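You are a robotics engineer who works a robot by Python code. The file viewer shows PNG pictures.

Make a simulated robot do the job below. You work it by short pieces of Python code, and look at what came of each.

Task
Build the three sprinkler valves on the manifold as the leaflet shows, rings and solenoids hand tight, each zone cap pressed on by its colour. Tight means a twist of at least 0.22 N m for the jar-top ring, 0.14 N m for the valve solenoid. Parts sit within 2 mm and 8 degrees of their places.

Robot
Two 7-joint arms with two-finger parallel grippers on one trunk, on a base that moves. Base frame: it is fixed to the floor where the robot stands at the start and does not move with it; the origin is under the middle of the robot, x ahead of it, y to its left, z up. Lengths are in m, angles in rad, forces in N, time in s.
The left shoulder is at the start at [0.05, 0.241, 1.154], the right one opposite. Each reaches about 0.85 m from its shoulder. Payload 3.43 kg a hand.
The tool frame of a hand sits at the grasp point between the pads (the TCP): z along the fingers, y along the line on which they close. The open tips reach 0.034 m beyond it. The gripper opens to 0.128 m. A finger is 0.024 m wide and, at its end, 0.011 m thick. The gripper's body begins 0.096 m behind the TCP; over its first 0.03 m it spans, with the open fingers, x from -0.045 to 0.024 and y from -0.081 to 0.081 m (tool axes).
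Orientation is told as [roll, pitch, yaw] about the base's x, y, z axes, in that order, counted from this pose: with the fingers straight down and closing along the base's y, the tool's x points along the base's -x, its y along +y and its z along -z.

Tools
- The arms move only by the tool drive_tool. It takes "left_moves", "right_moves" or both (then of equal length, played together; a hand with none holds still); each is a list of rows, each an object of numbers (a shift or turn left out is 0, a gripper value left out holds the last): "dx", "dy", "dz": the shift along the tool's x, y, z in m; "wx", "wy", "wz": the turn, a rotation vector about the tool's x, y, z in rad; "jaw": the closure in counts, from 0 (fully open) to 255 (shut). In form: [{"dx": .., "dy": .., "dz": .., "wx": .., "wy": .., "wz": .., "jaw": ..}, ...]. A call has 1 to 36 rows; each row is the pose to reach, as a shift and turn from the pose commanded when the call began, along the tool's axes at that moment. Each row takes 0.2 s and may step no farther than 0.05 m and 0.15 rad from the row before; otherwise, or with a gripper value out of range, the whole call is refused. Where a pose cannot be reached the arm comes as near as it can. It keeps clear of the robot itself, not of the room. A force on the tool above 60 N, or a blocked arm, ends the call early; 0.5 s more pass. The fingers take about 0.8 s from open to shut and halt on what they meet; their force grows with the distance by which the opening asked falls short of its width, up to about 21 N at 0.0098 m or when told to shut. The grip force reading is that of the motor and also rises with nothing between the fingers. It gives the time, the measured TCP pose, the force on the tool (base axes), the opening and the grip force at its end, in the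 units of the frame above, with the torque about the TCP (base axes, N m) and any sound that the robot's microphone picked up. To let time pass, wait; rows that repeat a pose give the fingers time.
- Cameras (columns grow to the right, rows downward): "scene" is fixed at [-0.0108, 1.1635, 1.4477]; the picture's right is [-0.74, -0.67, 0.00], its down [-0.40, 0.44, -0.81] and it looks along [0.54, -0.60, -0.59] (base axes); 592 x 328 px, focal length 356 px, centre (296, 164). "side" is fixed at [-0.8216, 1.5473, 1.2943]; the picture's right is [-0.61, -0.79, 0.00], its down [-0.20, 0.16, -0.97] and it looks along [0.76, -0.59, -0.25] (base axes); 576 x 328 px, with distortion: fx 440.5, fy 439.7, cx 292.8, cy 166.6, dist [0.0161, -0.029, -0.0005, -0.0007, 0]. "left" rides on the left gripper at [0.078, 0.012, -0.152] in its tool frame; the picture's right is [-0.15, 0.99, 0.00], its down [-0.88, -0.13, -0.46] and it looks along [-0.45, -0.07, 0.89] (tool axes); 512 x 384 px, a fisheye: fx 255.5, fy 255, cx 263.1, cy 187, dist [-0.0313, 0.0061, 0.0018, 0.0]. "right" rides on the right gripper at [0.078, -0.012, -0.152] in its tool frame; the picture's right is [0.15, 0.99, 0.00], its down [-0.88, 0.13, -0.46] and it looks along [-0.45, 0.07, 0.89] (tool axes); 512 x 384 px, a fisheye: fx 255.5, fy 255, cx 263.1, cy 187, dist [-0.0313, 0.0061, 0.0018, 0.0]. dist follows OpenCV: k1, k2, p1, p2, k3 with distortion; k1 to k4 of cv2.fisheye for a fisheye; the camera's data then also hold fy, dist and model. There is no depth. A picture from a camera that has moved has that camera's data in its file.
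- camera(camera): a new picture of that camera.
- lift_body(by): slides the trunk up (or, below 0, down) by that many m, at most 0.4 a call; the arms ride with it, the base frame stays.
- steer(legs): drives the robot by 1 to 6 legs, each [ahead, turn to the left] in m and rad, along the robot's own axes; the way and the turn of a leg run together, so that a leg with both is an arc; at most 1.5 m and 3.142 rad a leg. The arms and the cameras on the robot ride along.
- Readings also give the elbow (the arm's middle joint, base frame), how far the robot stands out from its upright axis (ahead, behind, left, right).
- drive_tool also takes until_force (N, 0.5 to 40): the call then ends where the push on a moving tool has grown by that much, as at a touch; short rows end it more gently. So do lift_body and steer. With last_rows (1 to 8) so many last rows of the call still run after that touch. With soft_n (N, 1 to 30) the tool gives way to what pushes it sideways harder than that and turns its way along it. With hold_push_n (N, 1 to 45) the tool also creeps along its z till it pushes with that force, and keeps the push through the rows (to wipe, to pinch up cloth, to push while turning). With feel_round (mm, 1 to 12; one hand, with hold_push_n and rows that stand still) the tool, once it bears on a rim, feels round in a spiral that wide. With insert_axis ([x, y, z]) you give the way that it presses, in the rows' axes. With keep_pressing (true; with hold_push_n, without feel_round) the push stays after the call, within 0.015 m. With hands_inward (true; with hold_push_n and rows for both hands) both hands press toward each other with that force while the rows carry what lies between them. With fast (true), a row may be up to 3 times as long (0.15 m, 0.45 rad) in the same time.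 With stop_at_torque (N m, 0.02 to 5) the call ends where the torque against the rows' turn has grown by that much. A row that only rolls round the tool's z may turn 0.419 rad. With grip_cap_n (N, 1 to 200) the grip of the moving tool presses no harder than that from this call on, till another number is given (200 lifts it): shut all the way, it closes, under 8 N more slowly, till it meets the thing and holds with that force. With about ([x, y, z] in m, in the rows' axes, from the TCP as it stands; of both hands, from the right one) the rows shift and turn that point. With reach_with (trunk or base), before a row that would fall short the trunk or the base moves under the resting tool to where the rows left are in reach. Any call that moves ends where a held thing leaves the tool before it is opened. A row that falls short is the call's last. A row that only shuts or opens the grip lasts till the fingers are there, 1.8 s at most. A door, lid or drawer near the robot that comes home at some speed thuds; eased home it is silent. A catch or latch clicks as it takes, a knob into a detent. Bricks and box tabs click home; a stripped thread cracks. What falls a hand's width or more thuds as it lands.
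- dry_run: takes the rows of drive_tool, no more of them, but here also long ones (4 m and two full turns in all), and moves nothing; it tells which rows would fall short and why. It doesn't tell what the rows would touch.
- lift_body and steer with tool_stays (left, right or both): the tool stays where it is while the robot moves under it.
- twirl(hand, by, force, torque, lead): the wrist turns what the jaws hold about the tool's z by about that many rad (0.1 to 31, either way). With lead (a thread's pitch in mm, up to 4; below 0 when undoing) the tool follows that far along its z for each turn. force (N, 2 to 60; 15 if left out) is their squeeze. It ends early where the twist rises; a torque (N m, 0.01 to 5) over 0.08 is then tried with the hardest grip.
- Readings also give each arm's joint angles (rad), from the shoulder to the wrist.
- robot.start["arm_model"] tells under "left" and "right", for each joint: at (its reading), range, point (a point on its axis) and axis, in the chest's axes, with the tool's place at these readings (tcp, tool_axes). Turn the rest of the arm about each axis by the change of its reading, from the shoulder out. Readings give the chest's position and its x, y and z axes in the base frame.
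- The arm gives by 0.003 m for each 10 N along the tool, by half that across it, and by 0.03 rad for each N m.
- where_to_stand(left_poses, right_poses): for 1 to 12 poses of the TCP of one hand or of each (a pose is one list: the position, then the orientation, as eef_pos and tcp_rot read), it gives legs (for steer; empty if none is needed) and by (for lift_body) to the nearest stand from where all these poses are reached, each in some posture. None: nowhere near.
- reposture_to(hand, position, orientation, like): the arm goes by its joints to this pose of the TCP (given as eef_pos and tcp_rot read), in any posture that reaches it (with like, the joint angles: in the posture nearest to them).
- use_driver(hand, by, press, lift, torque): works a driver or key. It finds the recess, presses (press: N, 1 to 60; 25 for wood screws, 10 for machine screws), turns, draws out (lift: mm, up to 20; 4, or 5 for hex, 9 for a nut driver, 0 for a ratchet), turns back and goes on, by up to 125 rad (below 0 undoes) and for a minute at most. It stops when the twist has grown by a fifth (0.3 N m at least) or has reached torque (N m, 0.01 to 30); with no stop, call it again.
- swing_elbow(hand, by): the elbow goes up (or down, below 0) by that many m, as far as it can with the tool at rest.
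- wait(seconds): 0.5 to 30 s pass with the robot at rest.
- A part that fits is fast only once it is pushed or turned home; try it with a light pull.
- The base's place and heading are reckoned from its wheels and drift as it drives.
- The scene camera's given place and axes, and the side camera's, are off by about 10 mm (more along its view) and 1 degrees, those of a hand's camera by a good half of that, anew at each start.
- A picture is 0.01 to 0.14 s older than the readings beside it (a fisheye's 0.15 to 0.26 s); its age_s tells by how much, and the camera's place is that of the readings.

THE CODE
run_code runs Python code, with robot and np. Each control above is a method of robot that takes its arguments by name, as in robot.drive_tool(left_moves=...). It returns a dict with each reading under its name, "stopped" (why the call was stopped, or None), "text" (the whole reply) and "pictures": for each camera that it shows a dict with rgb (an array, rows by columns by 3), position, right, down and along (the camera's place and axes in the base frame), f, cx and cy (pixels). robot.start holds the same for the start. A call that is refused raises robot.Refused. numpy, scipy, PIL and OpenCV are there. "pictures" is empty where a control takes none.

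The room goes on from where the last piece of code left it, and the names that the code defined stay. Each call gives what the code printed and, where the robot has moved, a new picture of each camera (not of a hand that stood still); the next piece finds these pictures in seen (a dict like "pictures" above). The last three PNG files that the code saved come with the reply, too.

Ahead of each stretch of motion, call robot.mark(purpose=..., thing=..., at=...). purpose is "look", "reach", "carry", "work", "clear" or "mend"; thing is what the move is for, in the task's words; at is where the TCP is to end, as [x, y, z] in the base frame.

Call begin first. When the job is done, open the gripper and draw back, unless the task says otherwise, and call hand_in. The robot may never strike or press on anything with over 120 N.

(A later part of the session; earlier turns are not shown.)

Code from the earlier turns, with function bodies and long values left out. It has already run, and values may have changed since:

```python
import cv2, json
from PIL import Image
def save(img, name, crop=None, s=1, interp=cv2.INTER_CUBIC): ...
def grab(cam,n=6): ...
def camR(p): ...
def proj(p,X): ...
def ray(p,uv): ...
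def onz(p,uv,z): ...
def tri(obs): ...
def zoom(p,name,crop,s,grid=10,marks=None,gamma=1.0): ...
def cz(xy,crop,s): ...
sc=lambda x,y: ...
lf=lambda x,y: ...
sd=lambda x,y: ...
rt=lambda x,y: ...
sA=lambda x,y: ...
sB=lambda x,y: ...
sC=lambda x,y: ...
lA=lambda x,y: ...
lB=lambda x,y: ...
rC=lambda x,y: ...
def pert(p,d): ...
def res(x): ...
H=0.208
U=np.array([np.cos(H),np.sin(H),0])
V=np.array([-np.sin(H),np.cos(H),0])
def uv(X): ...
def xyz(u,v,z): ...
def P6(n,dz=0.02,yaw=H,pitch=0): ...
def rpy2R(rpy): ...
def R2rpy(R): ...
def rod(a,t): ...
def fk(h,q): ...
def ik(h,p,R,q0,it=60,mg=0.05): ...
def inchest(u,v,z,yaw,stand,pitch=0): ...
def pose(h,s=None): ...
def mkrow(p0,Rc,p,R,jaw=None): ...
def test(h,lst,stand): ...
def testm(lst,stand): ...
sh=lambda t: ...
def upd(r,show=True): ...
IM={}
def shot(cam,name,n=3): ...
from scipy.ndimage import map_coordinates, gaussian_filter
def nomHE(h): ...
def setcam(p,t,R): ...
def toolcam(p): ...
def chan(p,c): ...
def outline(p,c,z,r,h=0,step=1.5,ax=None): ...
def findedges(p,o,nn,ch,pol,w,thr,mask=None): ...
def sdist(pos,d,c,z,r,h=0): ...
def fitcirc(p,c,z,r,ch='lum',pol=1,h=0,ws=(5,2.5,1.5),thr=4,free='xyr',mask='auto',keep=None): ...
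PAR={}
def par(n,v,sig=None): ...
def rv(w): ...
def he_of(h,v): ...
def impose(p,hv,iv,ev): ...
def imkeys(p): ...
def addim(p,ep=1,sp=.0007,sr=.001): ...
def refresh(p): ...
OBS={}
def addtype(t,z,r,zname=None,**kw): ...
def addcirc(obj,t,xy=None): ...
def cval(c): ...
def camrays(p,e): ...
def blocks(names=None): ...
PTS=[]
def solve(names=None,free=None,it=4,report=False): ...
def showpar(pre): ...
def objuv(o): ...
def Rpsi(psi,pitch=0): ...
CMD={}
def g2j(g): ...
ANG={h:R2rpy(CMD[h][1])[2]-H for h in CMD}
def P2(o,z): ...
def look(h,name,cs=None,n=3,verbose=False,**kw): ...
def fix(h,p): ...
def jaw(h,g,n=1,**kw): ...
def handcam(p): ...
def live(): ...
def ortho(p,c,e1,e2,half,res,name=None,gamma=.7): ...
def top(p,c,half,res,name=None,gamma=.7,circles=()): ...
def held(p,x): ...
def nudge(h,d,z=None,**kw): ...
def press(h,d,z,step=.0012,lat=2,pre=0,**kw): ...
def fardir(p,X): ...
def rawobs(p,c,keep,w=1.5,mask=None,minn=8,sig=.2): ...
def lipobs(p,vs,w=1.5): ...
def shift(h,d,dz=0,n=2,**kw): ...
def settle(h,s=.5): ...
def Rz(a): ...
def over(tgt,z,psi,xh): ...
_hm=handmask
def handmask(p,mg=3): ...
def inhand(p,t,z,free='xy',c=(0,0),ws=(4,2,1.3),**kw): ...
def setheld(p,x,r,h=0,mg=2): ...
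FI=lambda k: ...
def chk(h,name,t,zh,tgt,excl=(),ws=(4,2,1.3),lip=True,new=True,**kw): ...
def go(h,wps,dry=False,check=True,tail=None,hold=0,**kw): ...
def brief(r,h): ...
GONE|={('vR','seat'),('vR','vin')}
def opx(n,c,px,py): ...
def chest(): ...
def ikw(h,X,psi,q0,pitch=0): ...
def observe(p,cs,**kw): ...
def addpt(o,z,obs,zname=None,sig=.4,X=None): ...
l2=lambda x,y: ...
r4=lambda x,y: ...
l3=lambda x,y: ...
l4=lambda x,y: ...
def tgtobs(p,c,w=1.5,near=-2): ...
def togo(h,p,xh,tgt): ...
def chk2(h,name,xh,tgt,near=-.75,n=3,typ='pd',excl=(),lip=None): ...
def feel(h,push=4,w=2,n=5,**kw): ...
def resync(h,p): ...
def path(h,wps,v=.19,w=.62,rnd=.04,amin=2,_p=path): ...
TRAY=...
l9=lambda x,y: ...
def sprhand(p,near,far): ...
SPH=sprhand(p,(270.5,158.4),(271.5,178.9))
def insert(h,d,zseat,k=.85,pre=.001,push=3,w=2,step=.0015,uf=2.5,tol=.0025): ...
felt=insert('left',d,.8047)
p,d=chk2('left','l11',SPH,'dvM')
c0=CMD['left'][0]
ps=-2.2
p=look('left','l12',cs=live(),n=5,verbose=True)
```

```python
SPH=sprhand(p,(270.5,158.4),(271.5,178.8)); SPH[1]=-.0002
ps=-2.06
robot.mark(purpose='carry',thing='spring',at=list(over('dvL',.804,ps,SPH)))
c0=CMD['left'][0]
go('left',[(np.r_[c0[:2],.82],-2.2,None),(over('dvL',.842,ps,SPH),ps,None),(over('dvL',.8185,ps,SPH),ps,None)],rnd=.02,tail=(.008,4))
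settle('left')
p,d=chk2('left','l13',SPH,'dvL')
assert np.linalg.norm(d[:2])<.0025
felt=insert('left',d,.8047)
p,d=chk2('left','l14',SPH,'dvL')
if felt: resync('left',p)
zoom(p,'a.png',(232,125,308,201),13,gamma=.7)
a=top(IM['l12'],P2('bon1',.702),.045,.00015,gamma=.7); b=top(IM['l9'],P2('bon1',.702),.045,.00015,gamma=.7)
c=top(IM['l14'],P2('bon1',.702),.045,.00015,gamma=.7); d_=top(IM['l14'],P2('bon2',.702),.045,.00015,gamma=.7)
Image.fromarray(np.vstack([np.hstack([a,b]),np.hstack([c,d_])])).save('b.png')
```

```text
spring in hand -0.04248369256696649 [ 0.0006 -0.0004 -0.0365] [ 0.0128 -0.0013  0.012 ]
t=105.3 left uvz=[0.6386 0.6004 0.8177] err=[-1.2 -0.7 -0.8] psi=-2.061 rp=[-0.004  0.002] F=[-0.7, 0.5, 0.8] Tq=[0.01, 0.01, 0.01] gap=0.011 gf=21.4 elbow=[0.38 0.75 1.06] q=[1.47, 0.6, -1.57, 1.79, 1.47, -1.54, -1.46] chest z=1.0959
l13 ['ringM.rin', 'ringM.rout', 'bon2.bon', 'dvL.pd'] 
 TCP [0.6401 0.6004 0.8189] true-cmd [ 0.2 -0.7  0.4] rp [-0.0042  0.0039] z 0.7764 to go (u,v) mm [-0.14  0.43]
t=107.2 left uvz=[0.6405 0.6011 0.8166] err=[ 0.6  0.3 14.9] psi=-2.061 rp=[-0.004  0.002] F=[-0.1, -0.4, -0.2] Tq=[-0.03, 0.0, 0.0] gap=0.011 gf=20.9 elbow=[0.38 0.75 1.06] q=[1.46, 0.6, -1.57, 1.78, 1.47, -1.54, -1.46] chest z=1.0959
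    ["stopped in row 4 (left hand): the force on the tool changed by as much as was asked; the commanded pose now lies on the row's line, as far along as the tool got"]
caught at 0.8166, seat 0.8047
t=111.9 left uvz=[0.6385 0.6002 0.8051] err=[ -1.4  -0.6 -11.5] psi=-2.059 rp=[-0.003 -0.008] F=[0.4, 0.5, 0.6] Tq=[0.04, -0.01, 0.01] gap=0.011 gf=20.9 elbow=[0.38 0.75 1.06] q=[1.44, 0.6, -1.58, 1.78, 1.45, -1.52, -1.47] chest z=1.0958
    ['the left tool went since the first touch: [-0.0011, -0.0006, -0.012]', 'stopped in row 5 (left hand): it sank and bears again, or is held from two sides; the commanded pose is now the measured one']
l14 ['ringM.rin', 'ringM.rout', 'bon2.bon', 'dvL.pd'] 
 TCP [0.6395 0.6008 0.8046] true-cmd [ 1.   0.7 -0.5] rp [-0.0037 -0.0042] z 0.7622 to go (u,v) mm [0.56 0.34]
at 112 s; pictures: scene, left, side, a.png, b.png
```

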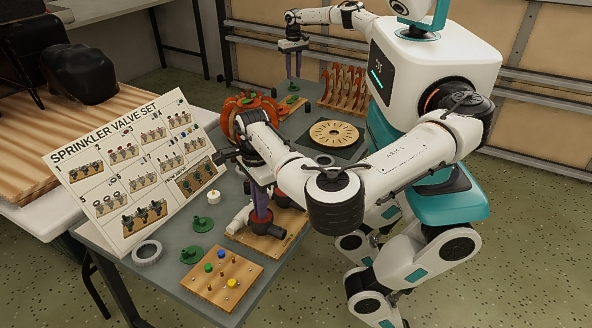

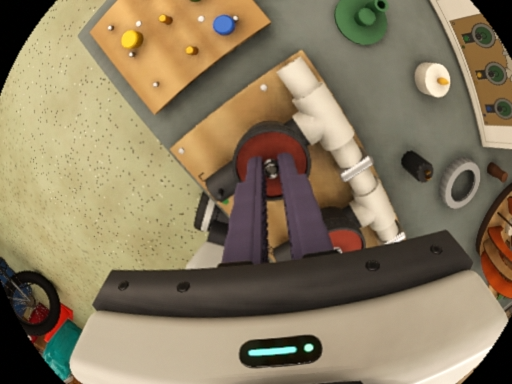

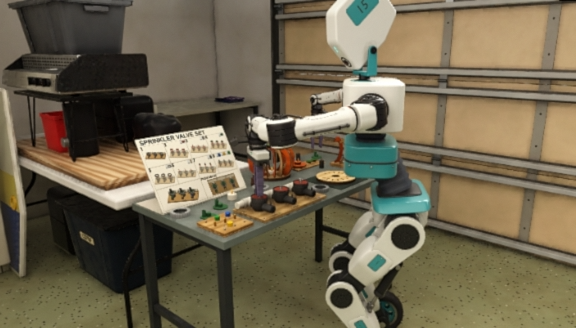

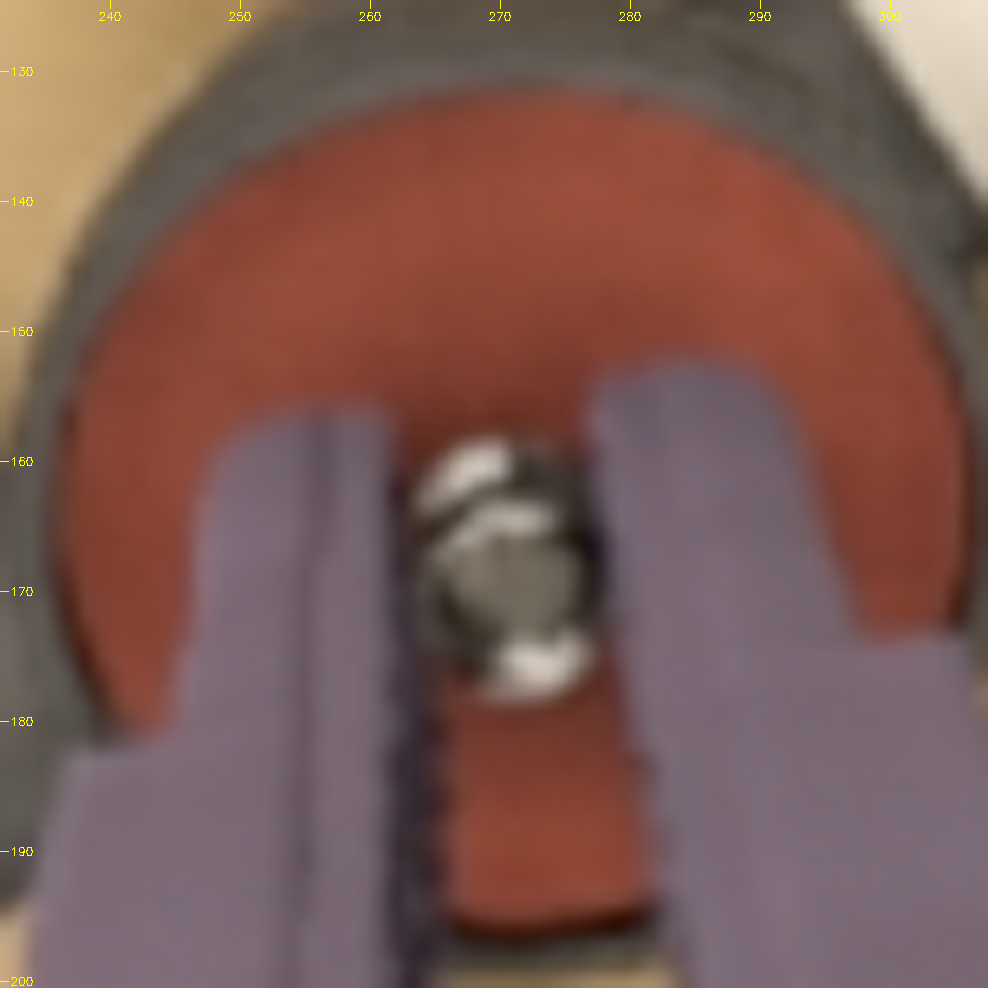

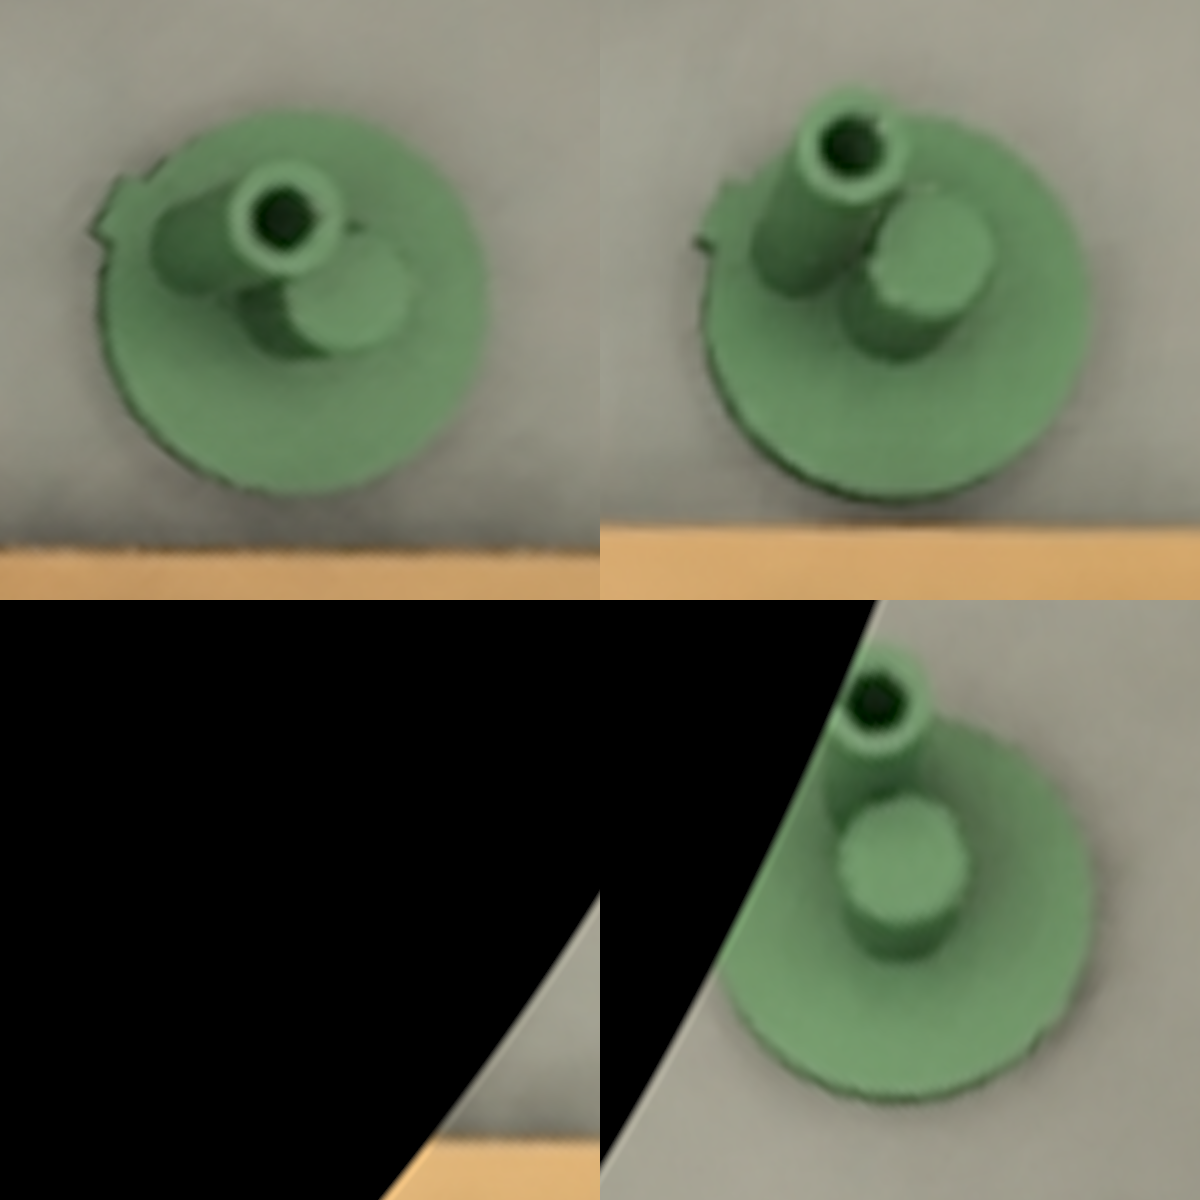

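```python
def opx2(n,c,px,py): return proj(IM[n],c-V*(px-300)*.00015-U*(py-300)*.00015)[0]
c1=P2('bon1',.702); c2=P2('bon2',.702)
X1,e=tri([(IM['l12'],opx2('l12',c1,284,217)),(IM['l9'],opx2('l9',c1,252,146))]); print(uv(X1),e)
X2,e=tri([(IM['l14'],opx2('l14',c2,276,100)),(IM['r4'],(160.4,242.3)),(IM['r2'],(451.3,282.2))]); print(uv(X2),e)
Xd,e=tri([(IM['l14'],opx2('l14',c2,304,260)),(IM['r4'],(169.7,231.5)),(IM['r2'],(454.6,272.3))]); print('dome',uv(Xd),e)
addtype('hole',X2[2],.004,ch='lum',pol=-1,h=0,thr=6)
addcirc('port1','hole',onz(IM['l12'],opx2('l12',c1,284,217),X2[2])); addcirc('port2','hole',X2); addcirc('port3','hole',onz(IM['r21'],cz((472,812),(220,115),13),X2[2]))
for n in('l9','l12','l13','l14','r4','r5','r11','l2','r21'): print(n,observe(IM[n],[(b,'hole') for b in('port1','port2','port3')],ws=(2.5,1.5),maxrms=.4,maxshift=.003))
solve(it=3,report=6); showpar(['hole','bon.'])
AL={}
for i in'123':
    d=uv(P2('port'+i,0)-P2('bon'+i,0)); AL[i]=np.arctan2(d[1],d[0]); print(i,objuv('bon'+i),np.hypot(*d[:2]),AL[i])
print('manifold axis',np.arctan2(*(objuv('vR')-objuv('vL'))[[0,1]]*[1,-1]), objuv('dotG')-objuv('dotB'))
a=top(IM['l5'],P2('vR',.764),.045,.00015,gamma=.55); b=top(IM['r19'],P2('vR',.764),.045,.00015,gamma=.55)
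c=top(IM['l10'],P2('vL',.764),.045,.00015,gamma=.55); d_=top(IM['l8'],P2('vR',.764),.045,.00015,gamma=.55)
Image.fromarray(np.vstack([np.hstack([a,b]),np.hstack([c,d_])])).save('b.png')
```

```text
[0.7597 0.7663 0.7253] [[-0.0, -0.0], [0.0, 0.0]]
[0.8156 0.663  0.7232] [[-0.1, -0.3], [-0.2, -0.3], [0.1, 0.0]]
dome [0.7981 0.6581 0.7146] [[0.6, 0.1], [0.0, 0.4], [0.0, -0.4]]
l9 [('port1', 'hole')]
l12 [('port1', 'hole'), ('port2', 'hole')]
l13 [('port2', 'hole')]
l14 [('port2', 'hole')]
r4 [('port2', 'hole')]
r5 [('port2', 'hole')]
r11 []
l2 [('port1', 'hole')]
r21 [('port3', 'hole')]
[(('fin', 'right'), np.float64(3.12)), (('fin', 'right'), np.float64(1.62)), (('fin', 'right'), np.float64(1.42)), (('l2', 'sprC.x'), np.float64(1.08)), (('l2', 'sprA.x'), np.float64(0.93)), (('l0', 'plA.x'), np.float64(0.92))]
bon.z=701.9±0.6; bon.r=29.2±0.1; hole.z=725.5±0.6; hole.r=4.8±0.1
1 [0.7514 0.7513] 0.01687315567310552 1.0782274148208444
2 [0.7974 0.6582] 0.016958173966955967 0.26299688983327485
3 [ 1.0149 -0.221 ] 0.016989743972524927 -0.45678280529761567
manifold axis -0.006378750299644327 [0.0013 0.2355]
at 112 s; pictures: b.png
```

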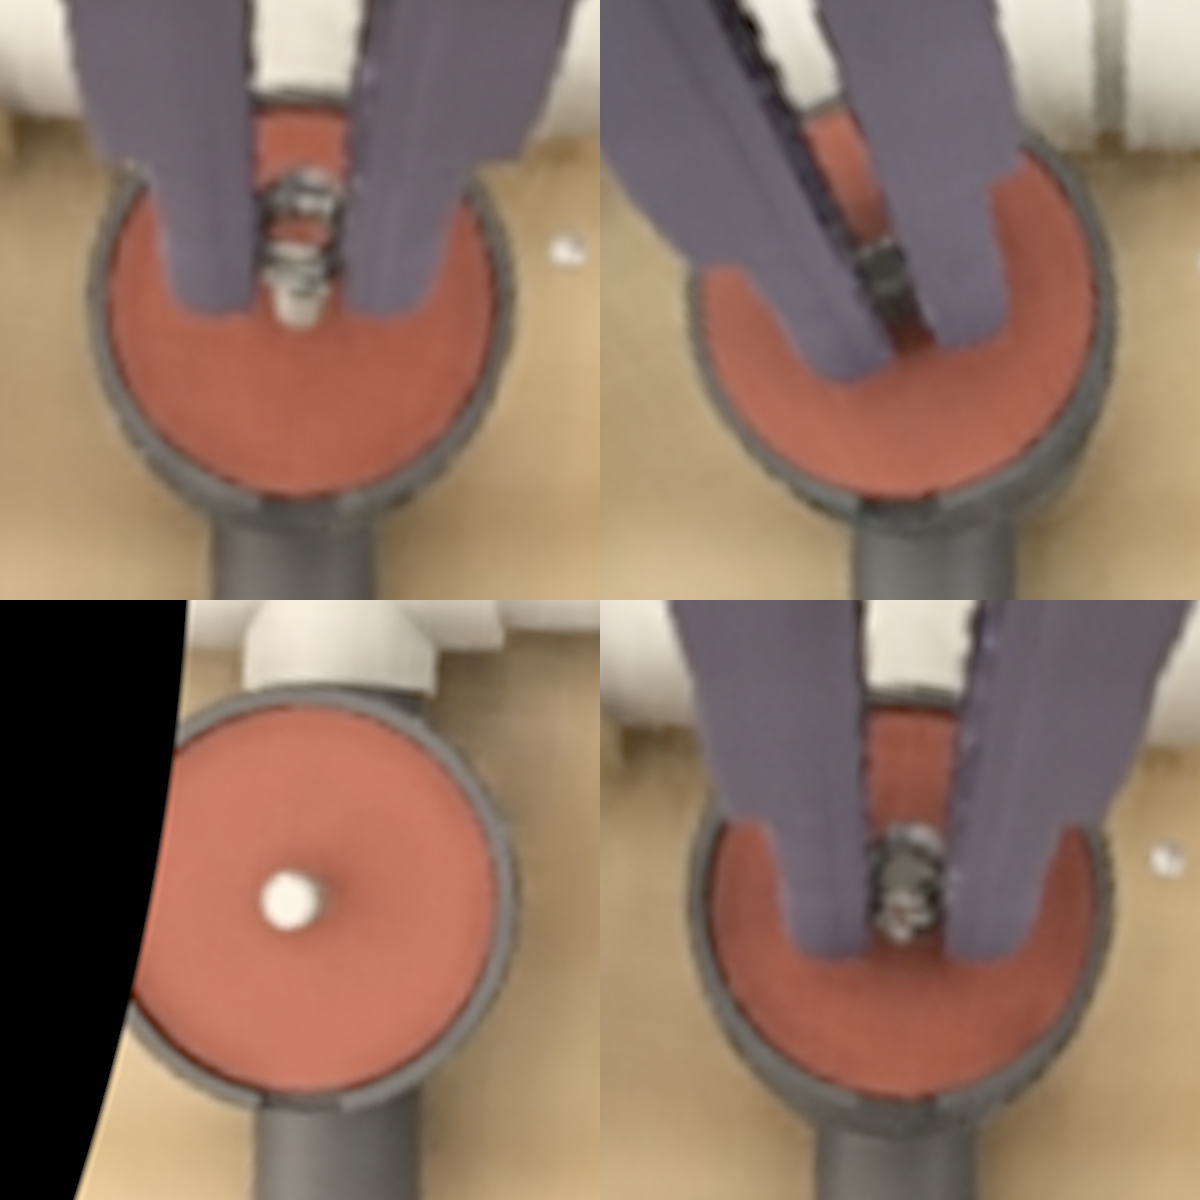

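```python
robot.mark(purpose='clear',thing='spring',at=list(P2('vL',.84)))
jaw('left',.018)
robot.mark(purpose='reach',thing='bonnet',at=list(P2('bon1',.7392)))
c0=CMD['left'][0]; ps=AL['1']-np.pi
go('left',[(np.r_[c0[:2],.835],ps,.018),(P2('bon1',.81),ps,.030),(P2('bon1',.7392),ps,.030)],rnd=.025,tail=(.015,3))
jaw('left',None)
GONE|={('bon1','bon'),('port1','hole')}
p=look('left','l15',cs=live(),n=4); solve(names=['l15'],free=FI); print(uv(p['T']),[k[1] for k in OBS if k[0]=='l15'])
def bonhand(p,zf,side=-1,c=(0,0)):
    x,e,rms=inhand(p,'bon',zf,c=c); xp,e2,rms2=inhand(p,'hole',zf+PAR['hole.z']-PAR['bon.z'],c=x[:2]+[side*.017,0],ws=(3,1.5))
    dd=xp[:2]-x[:2]; a=np.arctan2(side*dd[1],side*dd[0]); print('flange',(x[:2]*1e3).round(2),'rms %.2f n %d'%(rms,len(e)),'port',(xp[:2]*1e3).round(2),'rms %.2f n %d'%(rms2,len(e2)),'dist %.2f ang %.4f'%(np.hypot(*dd)*1e3,a))
    p['he']=np.vstack([e,e2]); return x,xp,a
ZF=PAR['bon.z']-p['T'][2]; print(ZF); x,xp,a=bonhand(p,ZF); print(inhand(p,'bon',ZF,'xyz')[::2])
zoom(p,'a.png',(228,120,312,210),12,gamma=.6,marks=p['he'])
```

```text
t=113.2 left uvz=[0.6385 0.6003 0.8051] err=[-1.  -0.6  0.5] psi=-2.059 rp=[-0.003 -0.008] F=[0.3, -1.0, 0.7] Tq=[-0.01, 0.01, -0.02] gap=0.0184 gf=0.0 elbow=[0.38 0.75 1.06] q=[1.44, 0.6, -1.58, 1.78, 1.45, -1.52, -1.47] chest z=1.0959
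t=115.9 left uvz=[0.7501 0.7506 0.7373] err=[-1.4 -0.7 -1.9] psi=-2.060 rp=[0. 0.] F=[0.6, -0.5, -0.6] Tq=[0.03, 0.0, 0.01] gap=0.0295 gf=0.1 elbow=[0.46 0.69 1.03] q=[1.34, 0.26, -1.53, 0.7, 1.44, -1.39, -2.2] chest z=1.0976
t=116.8 left uvz=[0.7503 0.7501 0.7376] err=[-1.2 -1.1 -1.6] psi=-2.060 rp=[0.002 0.   ] F=[0.0, -0.3, 0.7] Tq=[0.02, -0.03, 0.02] gap=0.0176 gf=20.8 elbow=[0.46 0.69 1.03] q=[1.34, 0.26, -1.53, 0.7, 1.44, -1.39, -2.2] chest z=1.0976
[0.7506 0.75   0.7385] [('ringL', 'rin'), ('ringL', 'rout'), ('bon2', 'bon'), ('port2', 'hole')]
-0.03661049108437764
flange [-0.6  -0.55] rms 0.36 n 59 port [-18.04  -0.2 ] rms 0.42 n 18 dist 17.44 ang -0.0196
(array([ 0.0002, -0.0005, -0.04  ,  0.0292]), 0.2904394220239093)
at 117 s; pictures: scene, left, side, a.png
```

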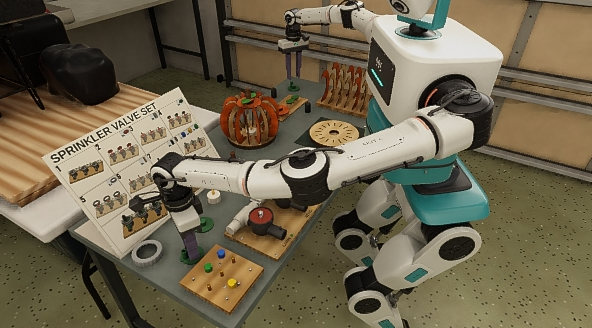

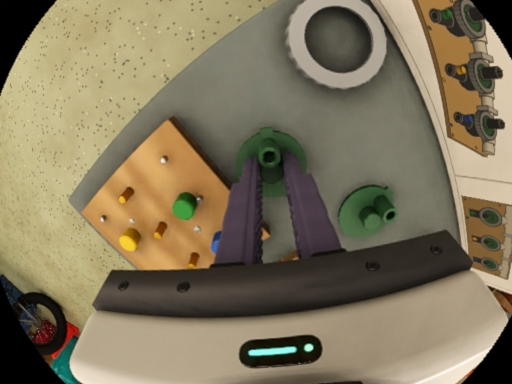

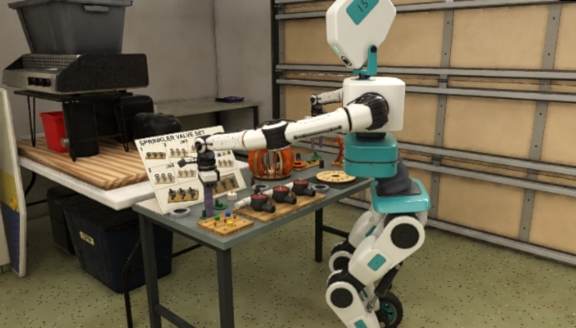

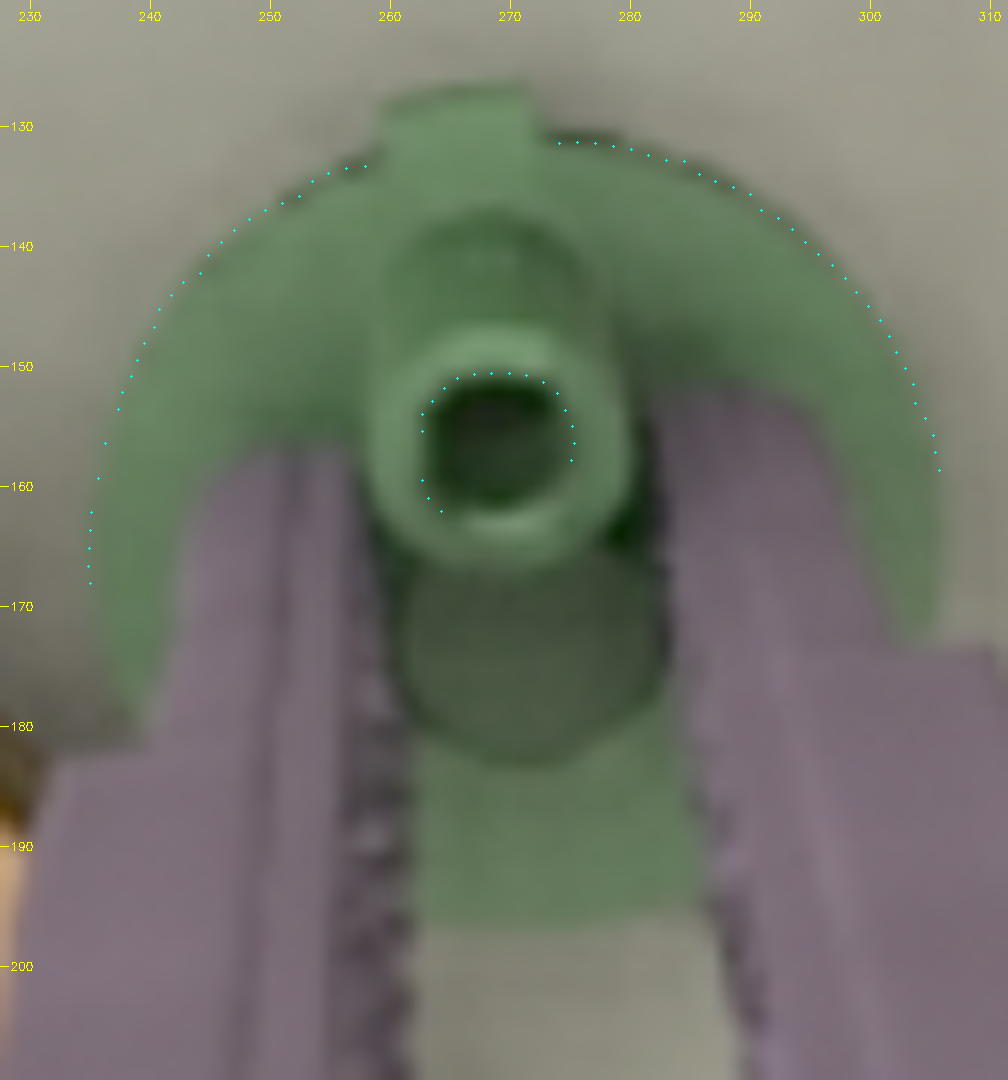

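```python
def cmask(p,mg=2):
    I=gaussian_filter(p['rgb'].astype(np.float32),(.7,.7,0)); m=((I[...,2]-I[...,1]>-1)&(_hm(p,4)>0)).astype(np.uint8)
    m=cv2.morphologyEx(m,cv2.MORPH_OPEN,np.ones((2,2),np.uint8)); m[262:]=1
    return cv2.dilate(m,np.ones((2*mg+1,2*mg+1),np.uint8))
def bonhand(p,zf,side=-1,c=(0,0),ws=(4,2,1.3)):
    hc=handcam(p); m=cmask(p,1); ctr=proj(hc,[c[0]+side*.031,c[1],zf])[0]
    x,e,rms=fitcirc(hc,c,zf,.0288,'green',1,.001,ws=ws,thr=3,free='xyr',mask=m,keep=lambda e,nn:np.linalg.norm(e-ctr,axis=1)>9.5)
    xp,e2,rms2=fitcirc(hc,x[:2]+[side*.017,0],zf+PAR['hole.z']-PAR['bon.z'],.0043,'lum',-1,0,ws=(3,1.5),thr=4,free='xyr',mask=None)
    dd=xp[:2]-x[:2]; a=np.arctan2(side*dd[1],side*dd[0]); print('flange',(x[[0,1,3]]*1e3).round(2),'rms %.2f n %d'%(rms,len(e)),'port',(xp[[0,1,3]]*1e3).round(2),'rms %.2f n %d'%(rms2,len(e2)),'dist %.2f ang %.4f'%(np.hypot(*dd)*1e3,a))
    p['he']=np.vstack([e,e2]); return x,xp,a
x,xp,a=bonhand(p,ZF); hc=handcam(p)
t1=onz(hc,cz((381,106),(228,120),12),ZF); t2=onz(hc,cz((531,86),(228,120),12),ZF); tm=(t1+t2)/2-x[:3]; at=np.arctan2(-tm[1],-tm[0]); print('tab',t1,t2,np.linalg.norm(t1-t2),at)
ps=-.006-(a+at)/2; BH=x.copy()
robot.mark(purpose='carry',thing='bonnet',at=list(over('vL',.803,ps,BH)))
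c0=CMD['left'][0]
go('left',[(np.r_[c0[:2],.815],ANG['left']+.35,None),(over('vL',.845,ps,BH),ps,None),(over('vL',.818,ps,BH),ps,None)],rnd=.02,tail=(.008,4))
settle('left')
def chkb(h,name,zf,tgt,side=-1,c=(0,0),new=True):
    if new: p=shot(h,name,3); addim(p)
    p=IM[name]; x,xp,a=bonhand(p,zf,side,c,ws=(2.5,1.3)); setheld(p,x,.029,.003,1)
    observe(p,[c for c in live() if c[0] not in(tgt,'d'+tgt)],ws=(5,2.5),maxshift=.008); solve(names=[name],free=FI,it=3)
    for i in range(2): lipobs(p,[tgt]); solve(names=[name],free=FI,it=2)
    d=togo(h,p,x,tgt); yaw=R2rpy(p['RT'])[2]-H+a+(0 if side<0 else np.pi); yaw=(yaw+np.pi)%(2*np.pi)-np.pi; print(' port yaw error %.3f'%(yaw+.006)); fix(h,p); return p,d,x
p,d,x=chkb('left','l16',ZF,'vL',c=BH[:2])
zoom(p,'a.png',(224,110,316,205),11,gamma=.6,marks=np.vstack([p['he']]+[OBS[k]['e'] for k in OBS if k[0]==p['name']]))
```

```text
flange [-1.5  -0.33 28.75] rms 0.28 n 92 port [-18.48  -0.08   4.43] rms 0.19 n 24 dist 16.98 ang -0.0145
tab [-0.0335 -0.0047 -0.0366] [-0.0335  0.0048 -0.0366] 0.00955885547875291 -0.012268996953523084
t=121.9 left uvz=[0.64   0.6004 0.8175] err=[-0.9 -0.5 -0.5] psi=0.008 rp=[-0.     0.001] F=[0.5, -0.1, -1.1] Tq=[0.02, 0.05, -0.02] gap=0.0176 gf=20.7 elbow=[0.38 0.75 1.05] q=[1.42, 0.6, -1.51, 1.78, 1.45, -1.57, 0.59] chest z=1.0911
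flange [-1.92 -0.14 28.72] rms 0.24 n 93 port [-18.2    0.14   4.45] rms 0.21 n 26 dist 16.29 ang -0.0171
l16 ['dotB.dotB', 'dotY.dotY', 'dotG.dotG', 'ringR.rin', 'ringR.rout', 'dvR.pd', 'dvM.pd', 'vL.lipo'] 
 TCP [0.6406 0.6008 0.8172] true-cmd [-0.2 -0.1 -0.8] rp [-0.002  0.001] z 0.7806 to go (u,v) mm [ 0.69 -0.02]
 port yaw error -0.005
at 122 s; pictures: scene, left, side, a.png
```

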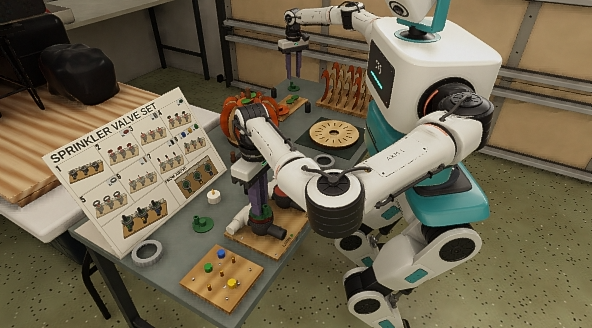

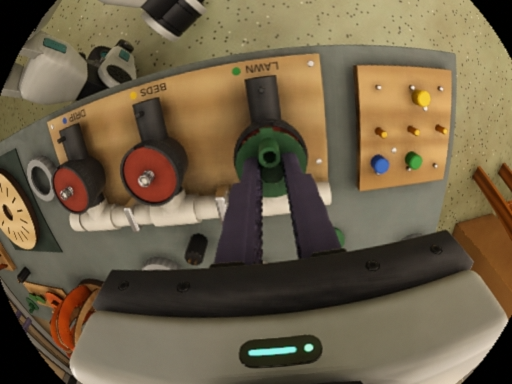

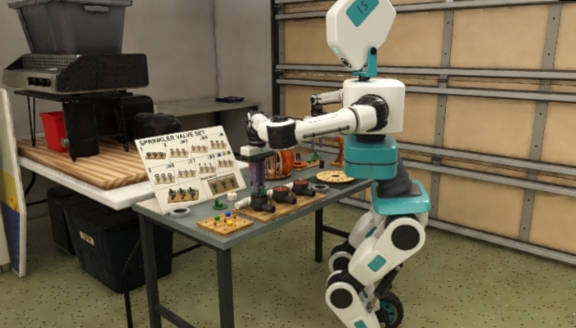

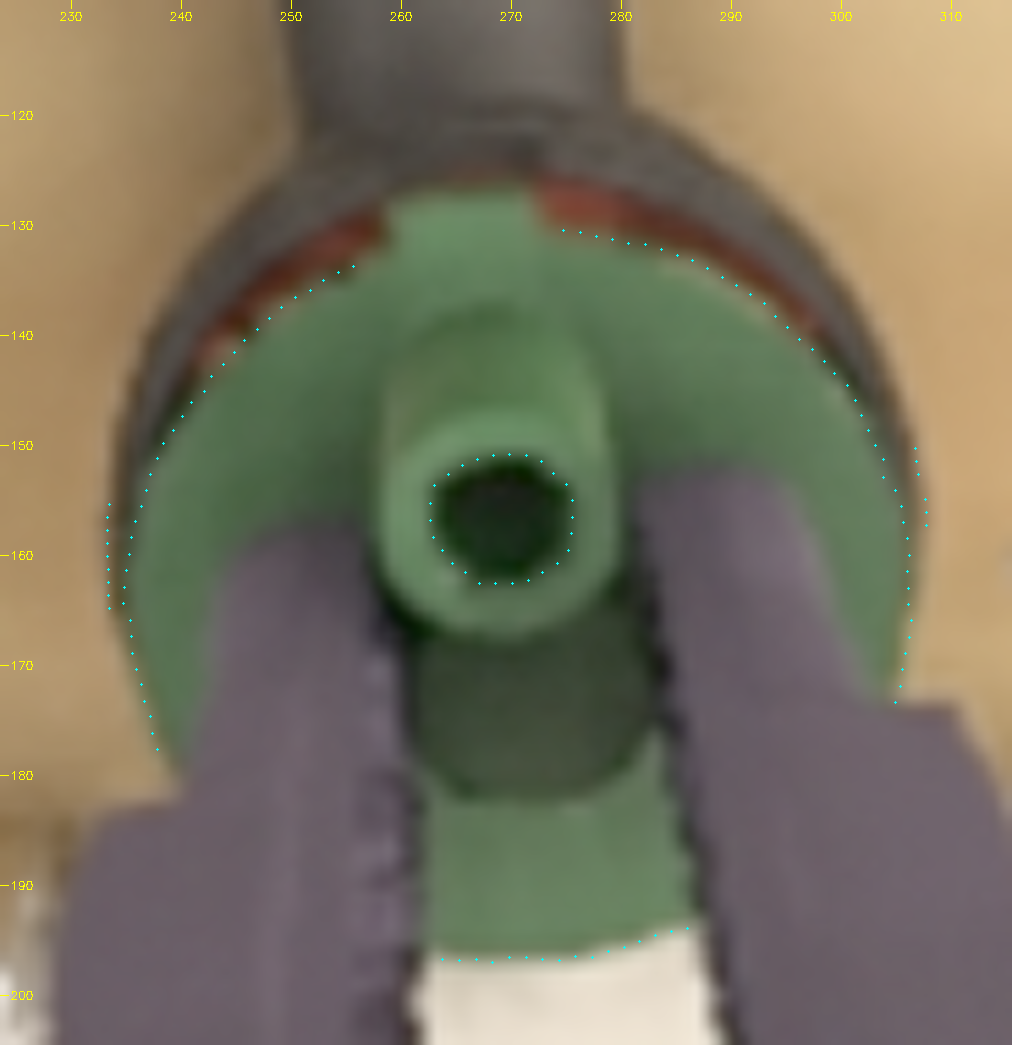

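```python
d=np.array([0.0002*U[0],0.0002*U[1],0])
press('left',d,.798,lat=1,pre=.002,step=.0015,until_force=3); settle('left')
p,d,x=chkb('left','l17',ZF,'vL',c=BH[:2])
zoom(p,'a.png',(224,115,316,210),11,gamma=.6)
```

```text
t=125.2 left uvz=[0.6413 0.6012 0.8042] err=[0.4 0.4 6.2] psi=0.006 rp=[-0.001 -0.001] F=[0.1, -0.1, -0.3] Tq=[0.04, 0.03, -0.01] gap=0.0176 gf=20.8 elbow=[0.38 0.75 1.05] q=[1.4, 0.6, -1.54, 1.77, 1.42, -1.54, 0.59] chest z=1.0956
    ["stopped in row 12 (left hand): the force on the tool changed by as much as was asked; the commanded pose now lies on the row's line, as far along as the tool got"]
flange [-1.53 -0.23 28.87] rms 0.19 n 94 port [-18.22   0.03   4.41] rms 0.16 n 25 dist 16.70 ang -0.0153
l17 ['dotB.dotB', 'dotY.dotY', 'dotG.dotG', 'ringR.rin', 'ringR.rout', 'dvR.pd', 'dvM.pd', 'vL.lipo', 'vL.lipn'] 
 TCP [0.6405 0.6012 0.8035] true-cmd [-0.3  0.4 -0.7] rp [-0.0006  0.0002] z 0.7669 to go (u,v) mm [ 0.38 -0.39]
 port yaw error -0.003
at 126 s; pictures: scene, left, side, a.png
```

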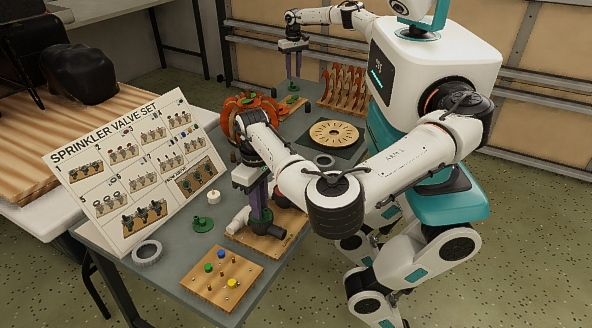

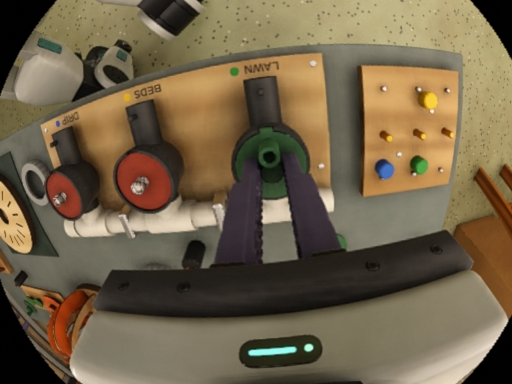

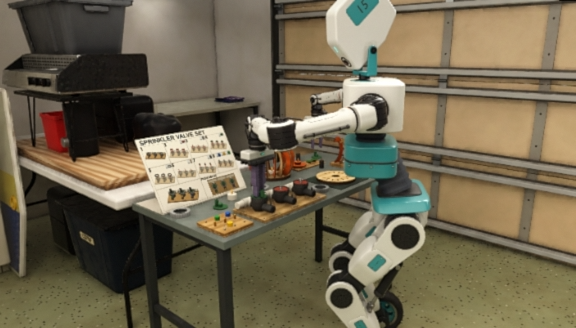

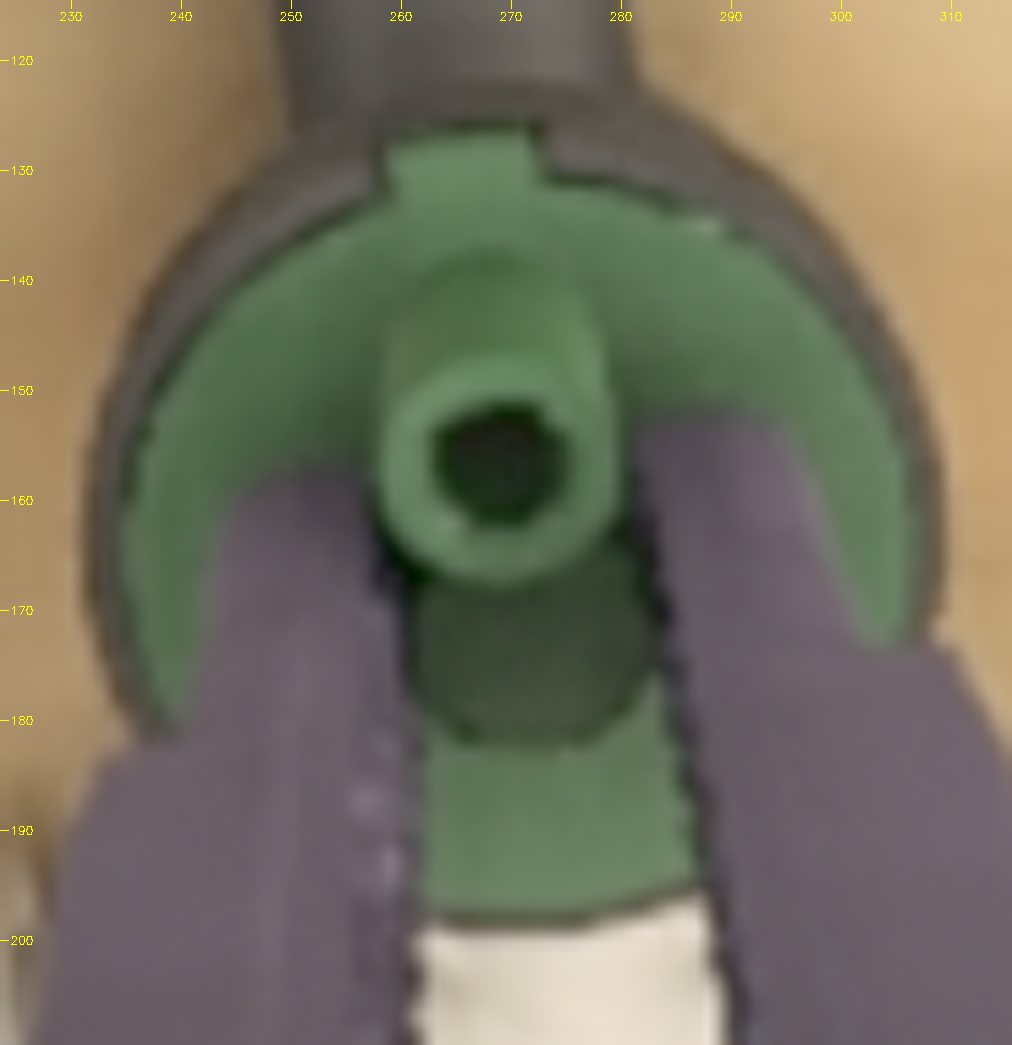

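```python
import matplotlib; matplotlib.use('Agg'); import matplotlib.pyplot as plt
fig,ax=plt.subplots(2,3,figsize=(14,8))
for a_,(n,b) in zip(ax.ravel(),[('r12','bon3'),('r2','bon2'),('l15','bon2'),('l12','bon2'),('r17','bon3'),('l9','bon2')]):
    q=IM[n]; c=P2(b,PAR['bon.z']); dd=q['position']-c; a0=np.arctan2(dd[1],dd[0]); zs=np.arange(-.010,.006,.0002); pr=[]
    for da in np.linspace(-.35,.35,15):
        X=np.stack([c[0]+.0288*np.cos(a0+da)+0*zs,c[1]+.0288*np.sin(a0+da)+0*zs,c[2]+zs],1); px=proj(q,X)
        pr.append([map_coordinates(q['rgb'][...,k].astype(float),[px[:,1],px[:,0]],order=3) for k in range(3)])
    pr=np.mean(pr,0)
    for k in range(3): a_.plot(zs*1e3,pr[k],'rgb'[k])
    a_.set_title(f'{n} px/mm {np.linalg.norm(px[0]-px[-1])/16:.2f}'); a_.grid()
plt.savefig('a.png'); plt.close()
```

```text
Traceback (most recent call last):
  File "code59", line 2, in <module>
    import matplotlib; matplotlib.use('Agg'); import matplotlib.pyplot as plt
    ^^^^^^^^^^^^^^^^^
ModuleNotFoundError: No module named 'matplotlib'
at 126 s; pictures: none, as the robot has not moved
```

```python
zs=np.arange(-.008,.0041,.0005); print('z   ',(zs*1e3).round(1))
for (n,b) in [('r12','bon3'),('r2','bon2'),('l15','bon2'),('l12','bon2'),('r17','bon3')]:
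    q=IM[n]; c=P2(b,PAR['bon.z']); dd=q['position']-c; a0=np.arctan2(dd[1],dd[0]); pr=[]
    for da in np.linspace(-.35,.35,15):
        X=np.stack([c[0]+.0288*np.cos(a0+da)+0*zs,c[1]+.0288*np.sin(a0+da)+0*zs,c[2]+zs],1); px=proj(q,X)
        pr.append([map_coordinates(q['rgb'][...,k].astype(float),[px[:,1],px[:,0]],order=3) for k in range(3)])
    pr=np.mean(pr,0); print(n,'px/mm %.2f'%(np.linalg.norm(px[0]-px[-1])/12)); print(' G',pr[1].round().astype(int)); print(' R',pr[0].round().astype(int))
```

```text
z    [-8.  -7.5 -7.  -6.5 -6.  -5.5 -5.  -4.5 -4.  -3.5 -3.  -2.5 -2.  -1.5 -1.  -0.5  0.   0.5  1.   1.5  2.   2.5  3.   3.5  4. ]
r12 px/mm 0.60
 G [82 78 72 64 54 44 36 32 32 37 45 55 66 74 80 84 85 85 84 84 83 82 81 80 79]
 R [77 73 66 57 45 34 24 18 15 18 23 31 39 45 50 51 51 50 49 48 48 47 47 46 45]
r2 px/mm 0.44
 G [124 123 120 115 107  96  83  69  56  48  45  48  57  69  82  95 105 112 116 118 118 117 116 116 115]
 R [122 120 117 111 102  90  76  61  47  36  31  32  39  49  60  71  79  85  87  88  87  86  85  84  83]
l15 px/mm 0.63
 G [ 96  95  94  92  88  82  74  64  55  47  44  45  50  59  69  79  87  93  97  99 100  99  99  99  98]
 R [97 96 94 91 86 78 68 56 44 35 28 27 30 36 44 52 59 63 66 67 67 66 65 64 64]
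l12 px/mm 0.62
 G [107 106 104 101  96  88  78  68  58  51  49  52  59  70  81  92 100 105 107 108 108 107 107 107 107]
 R [109 107 104 100  93  83  70  57  45  35  30  30  35  43  53  61  68  71  72  72  71  70  70  69  69]
r17 px/mm 0.65
 G [65 65 64 62 60 56 52 46 41 38 38 40 44 49 55 60 65 68 69 70 71 71 71 71 70]
 R [69 68 67 65 62 58 52 46 40 35 33 34 36 40 44 48 51 52 53 53 53 52 52 52 51]
at 126 s; pictures: none, as the robot has not moved
```

```python
GONE|={('dvL','pd')}
robot.mark(purpose='clear',thing='bonnet',at=list(P2('vL',.85)))
jaw('left',.029)
robot.mark(purpose='reach',thing='bonnet',at=list(P2('bon2',.7392)))
c0=CMD['left'][0]; ps=AL['2']-np.pi
go('left',[(np.r_[c0[:2],.85],ANG['left'],None),(P2('bon2',.80),ps,None),(P2('bon2',.7392),ps,None)],rnd=.02,tail=(.015,3))
jaw('left',None)
GONE|={('bon2','bon'),('port2','hole')}
p=look('left','l18',cs=live(),n=4); solve(names=['l18'],free=FI); print(uv(p['T']),[k[1] for k in OBS if k[0]=='l18'])
ZF=PAR['bon.z']-p['T'][2]; print(ZF); x,xp,a=bonhand(p,ZF)
zoom(p,'a.png',(228,120,312,210),12,gamma=.6,marks=p['he'])
```

```text
t=126.5 left uvz=[0.6413 0.6012 0.8042] err=[ 0.7 -0.   0.7] psi=0.005 rp=[-0.003  0.   ] F=[0.8, 0.7, 0.3] Tq=[0.01, 0.0, -0.04] gap=0.0285 gf=0.1 elbow=[0.38 0.75 1.05] q=[1.4, 0.6, -1.54, 1.78, 1.42, -1.54, 0.59] chest z=1.0956
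t=132.8 left uvz=[0.7972 0.6584 0.7389] err=[-0.1  0.1 -0.3] psi=-2.875 rp=[ 0.003 -0.004] F=[0.1, -0.1, 0.1] Tq=[0.01, -0.02, 0.04] gap=0.0285 gf=0.0 elbow=[0.5  0.64 1.03] q=[1.36, 0.05, -1.56, 0.63, 1.44, -1.4, -2.88] chest z=1.094
t=133.8 left uvz=[0.7974 0.6581 0.739 ] err=[ 0.  -0.1 -0.2] psi=-2.875 rp=[ 0.001 -0.003] F=[0.3, 0.7, 0.2] Tq=[-0.03, -0.02, -0.01] gap=0.0177 gf=20.7 elbow=[0.5  0.64 1.03] q=[1.36, 0.05, -1.56, 0.63, 1.44, -1.4, -2.88] chest z=1.094
[0.7984 0.657  0.7385] [('ringM', 'rin'), ('ringM', 'rout'), ('ringL', 'rin'), ('ringL', 'rout')]
-0.036579872609850295
flange [ 0.17 -0.26 28.62] rms 0.25 n 90 port [-16.28  -0.31   4.65] rms 0.24 n 27 dist 16.45 ang 0.0032
at 134 s; pictures: scene, left, side, a.png
```

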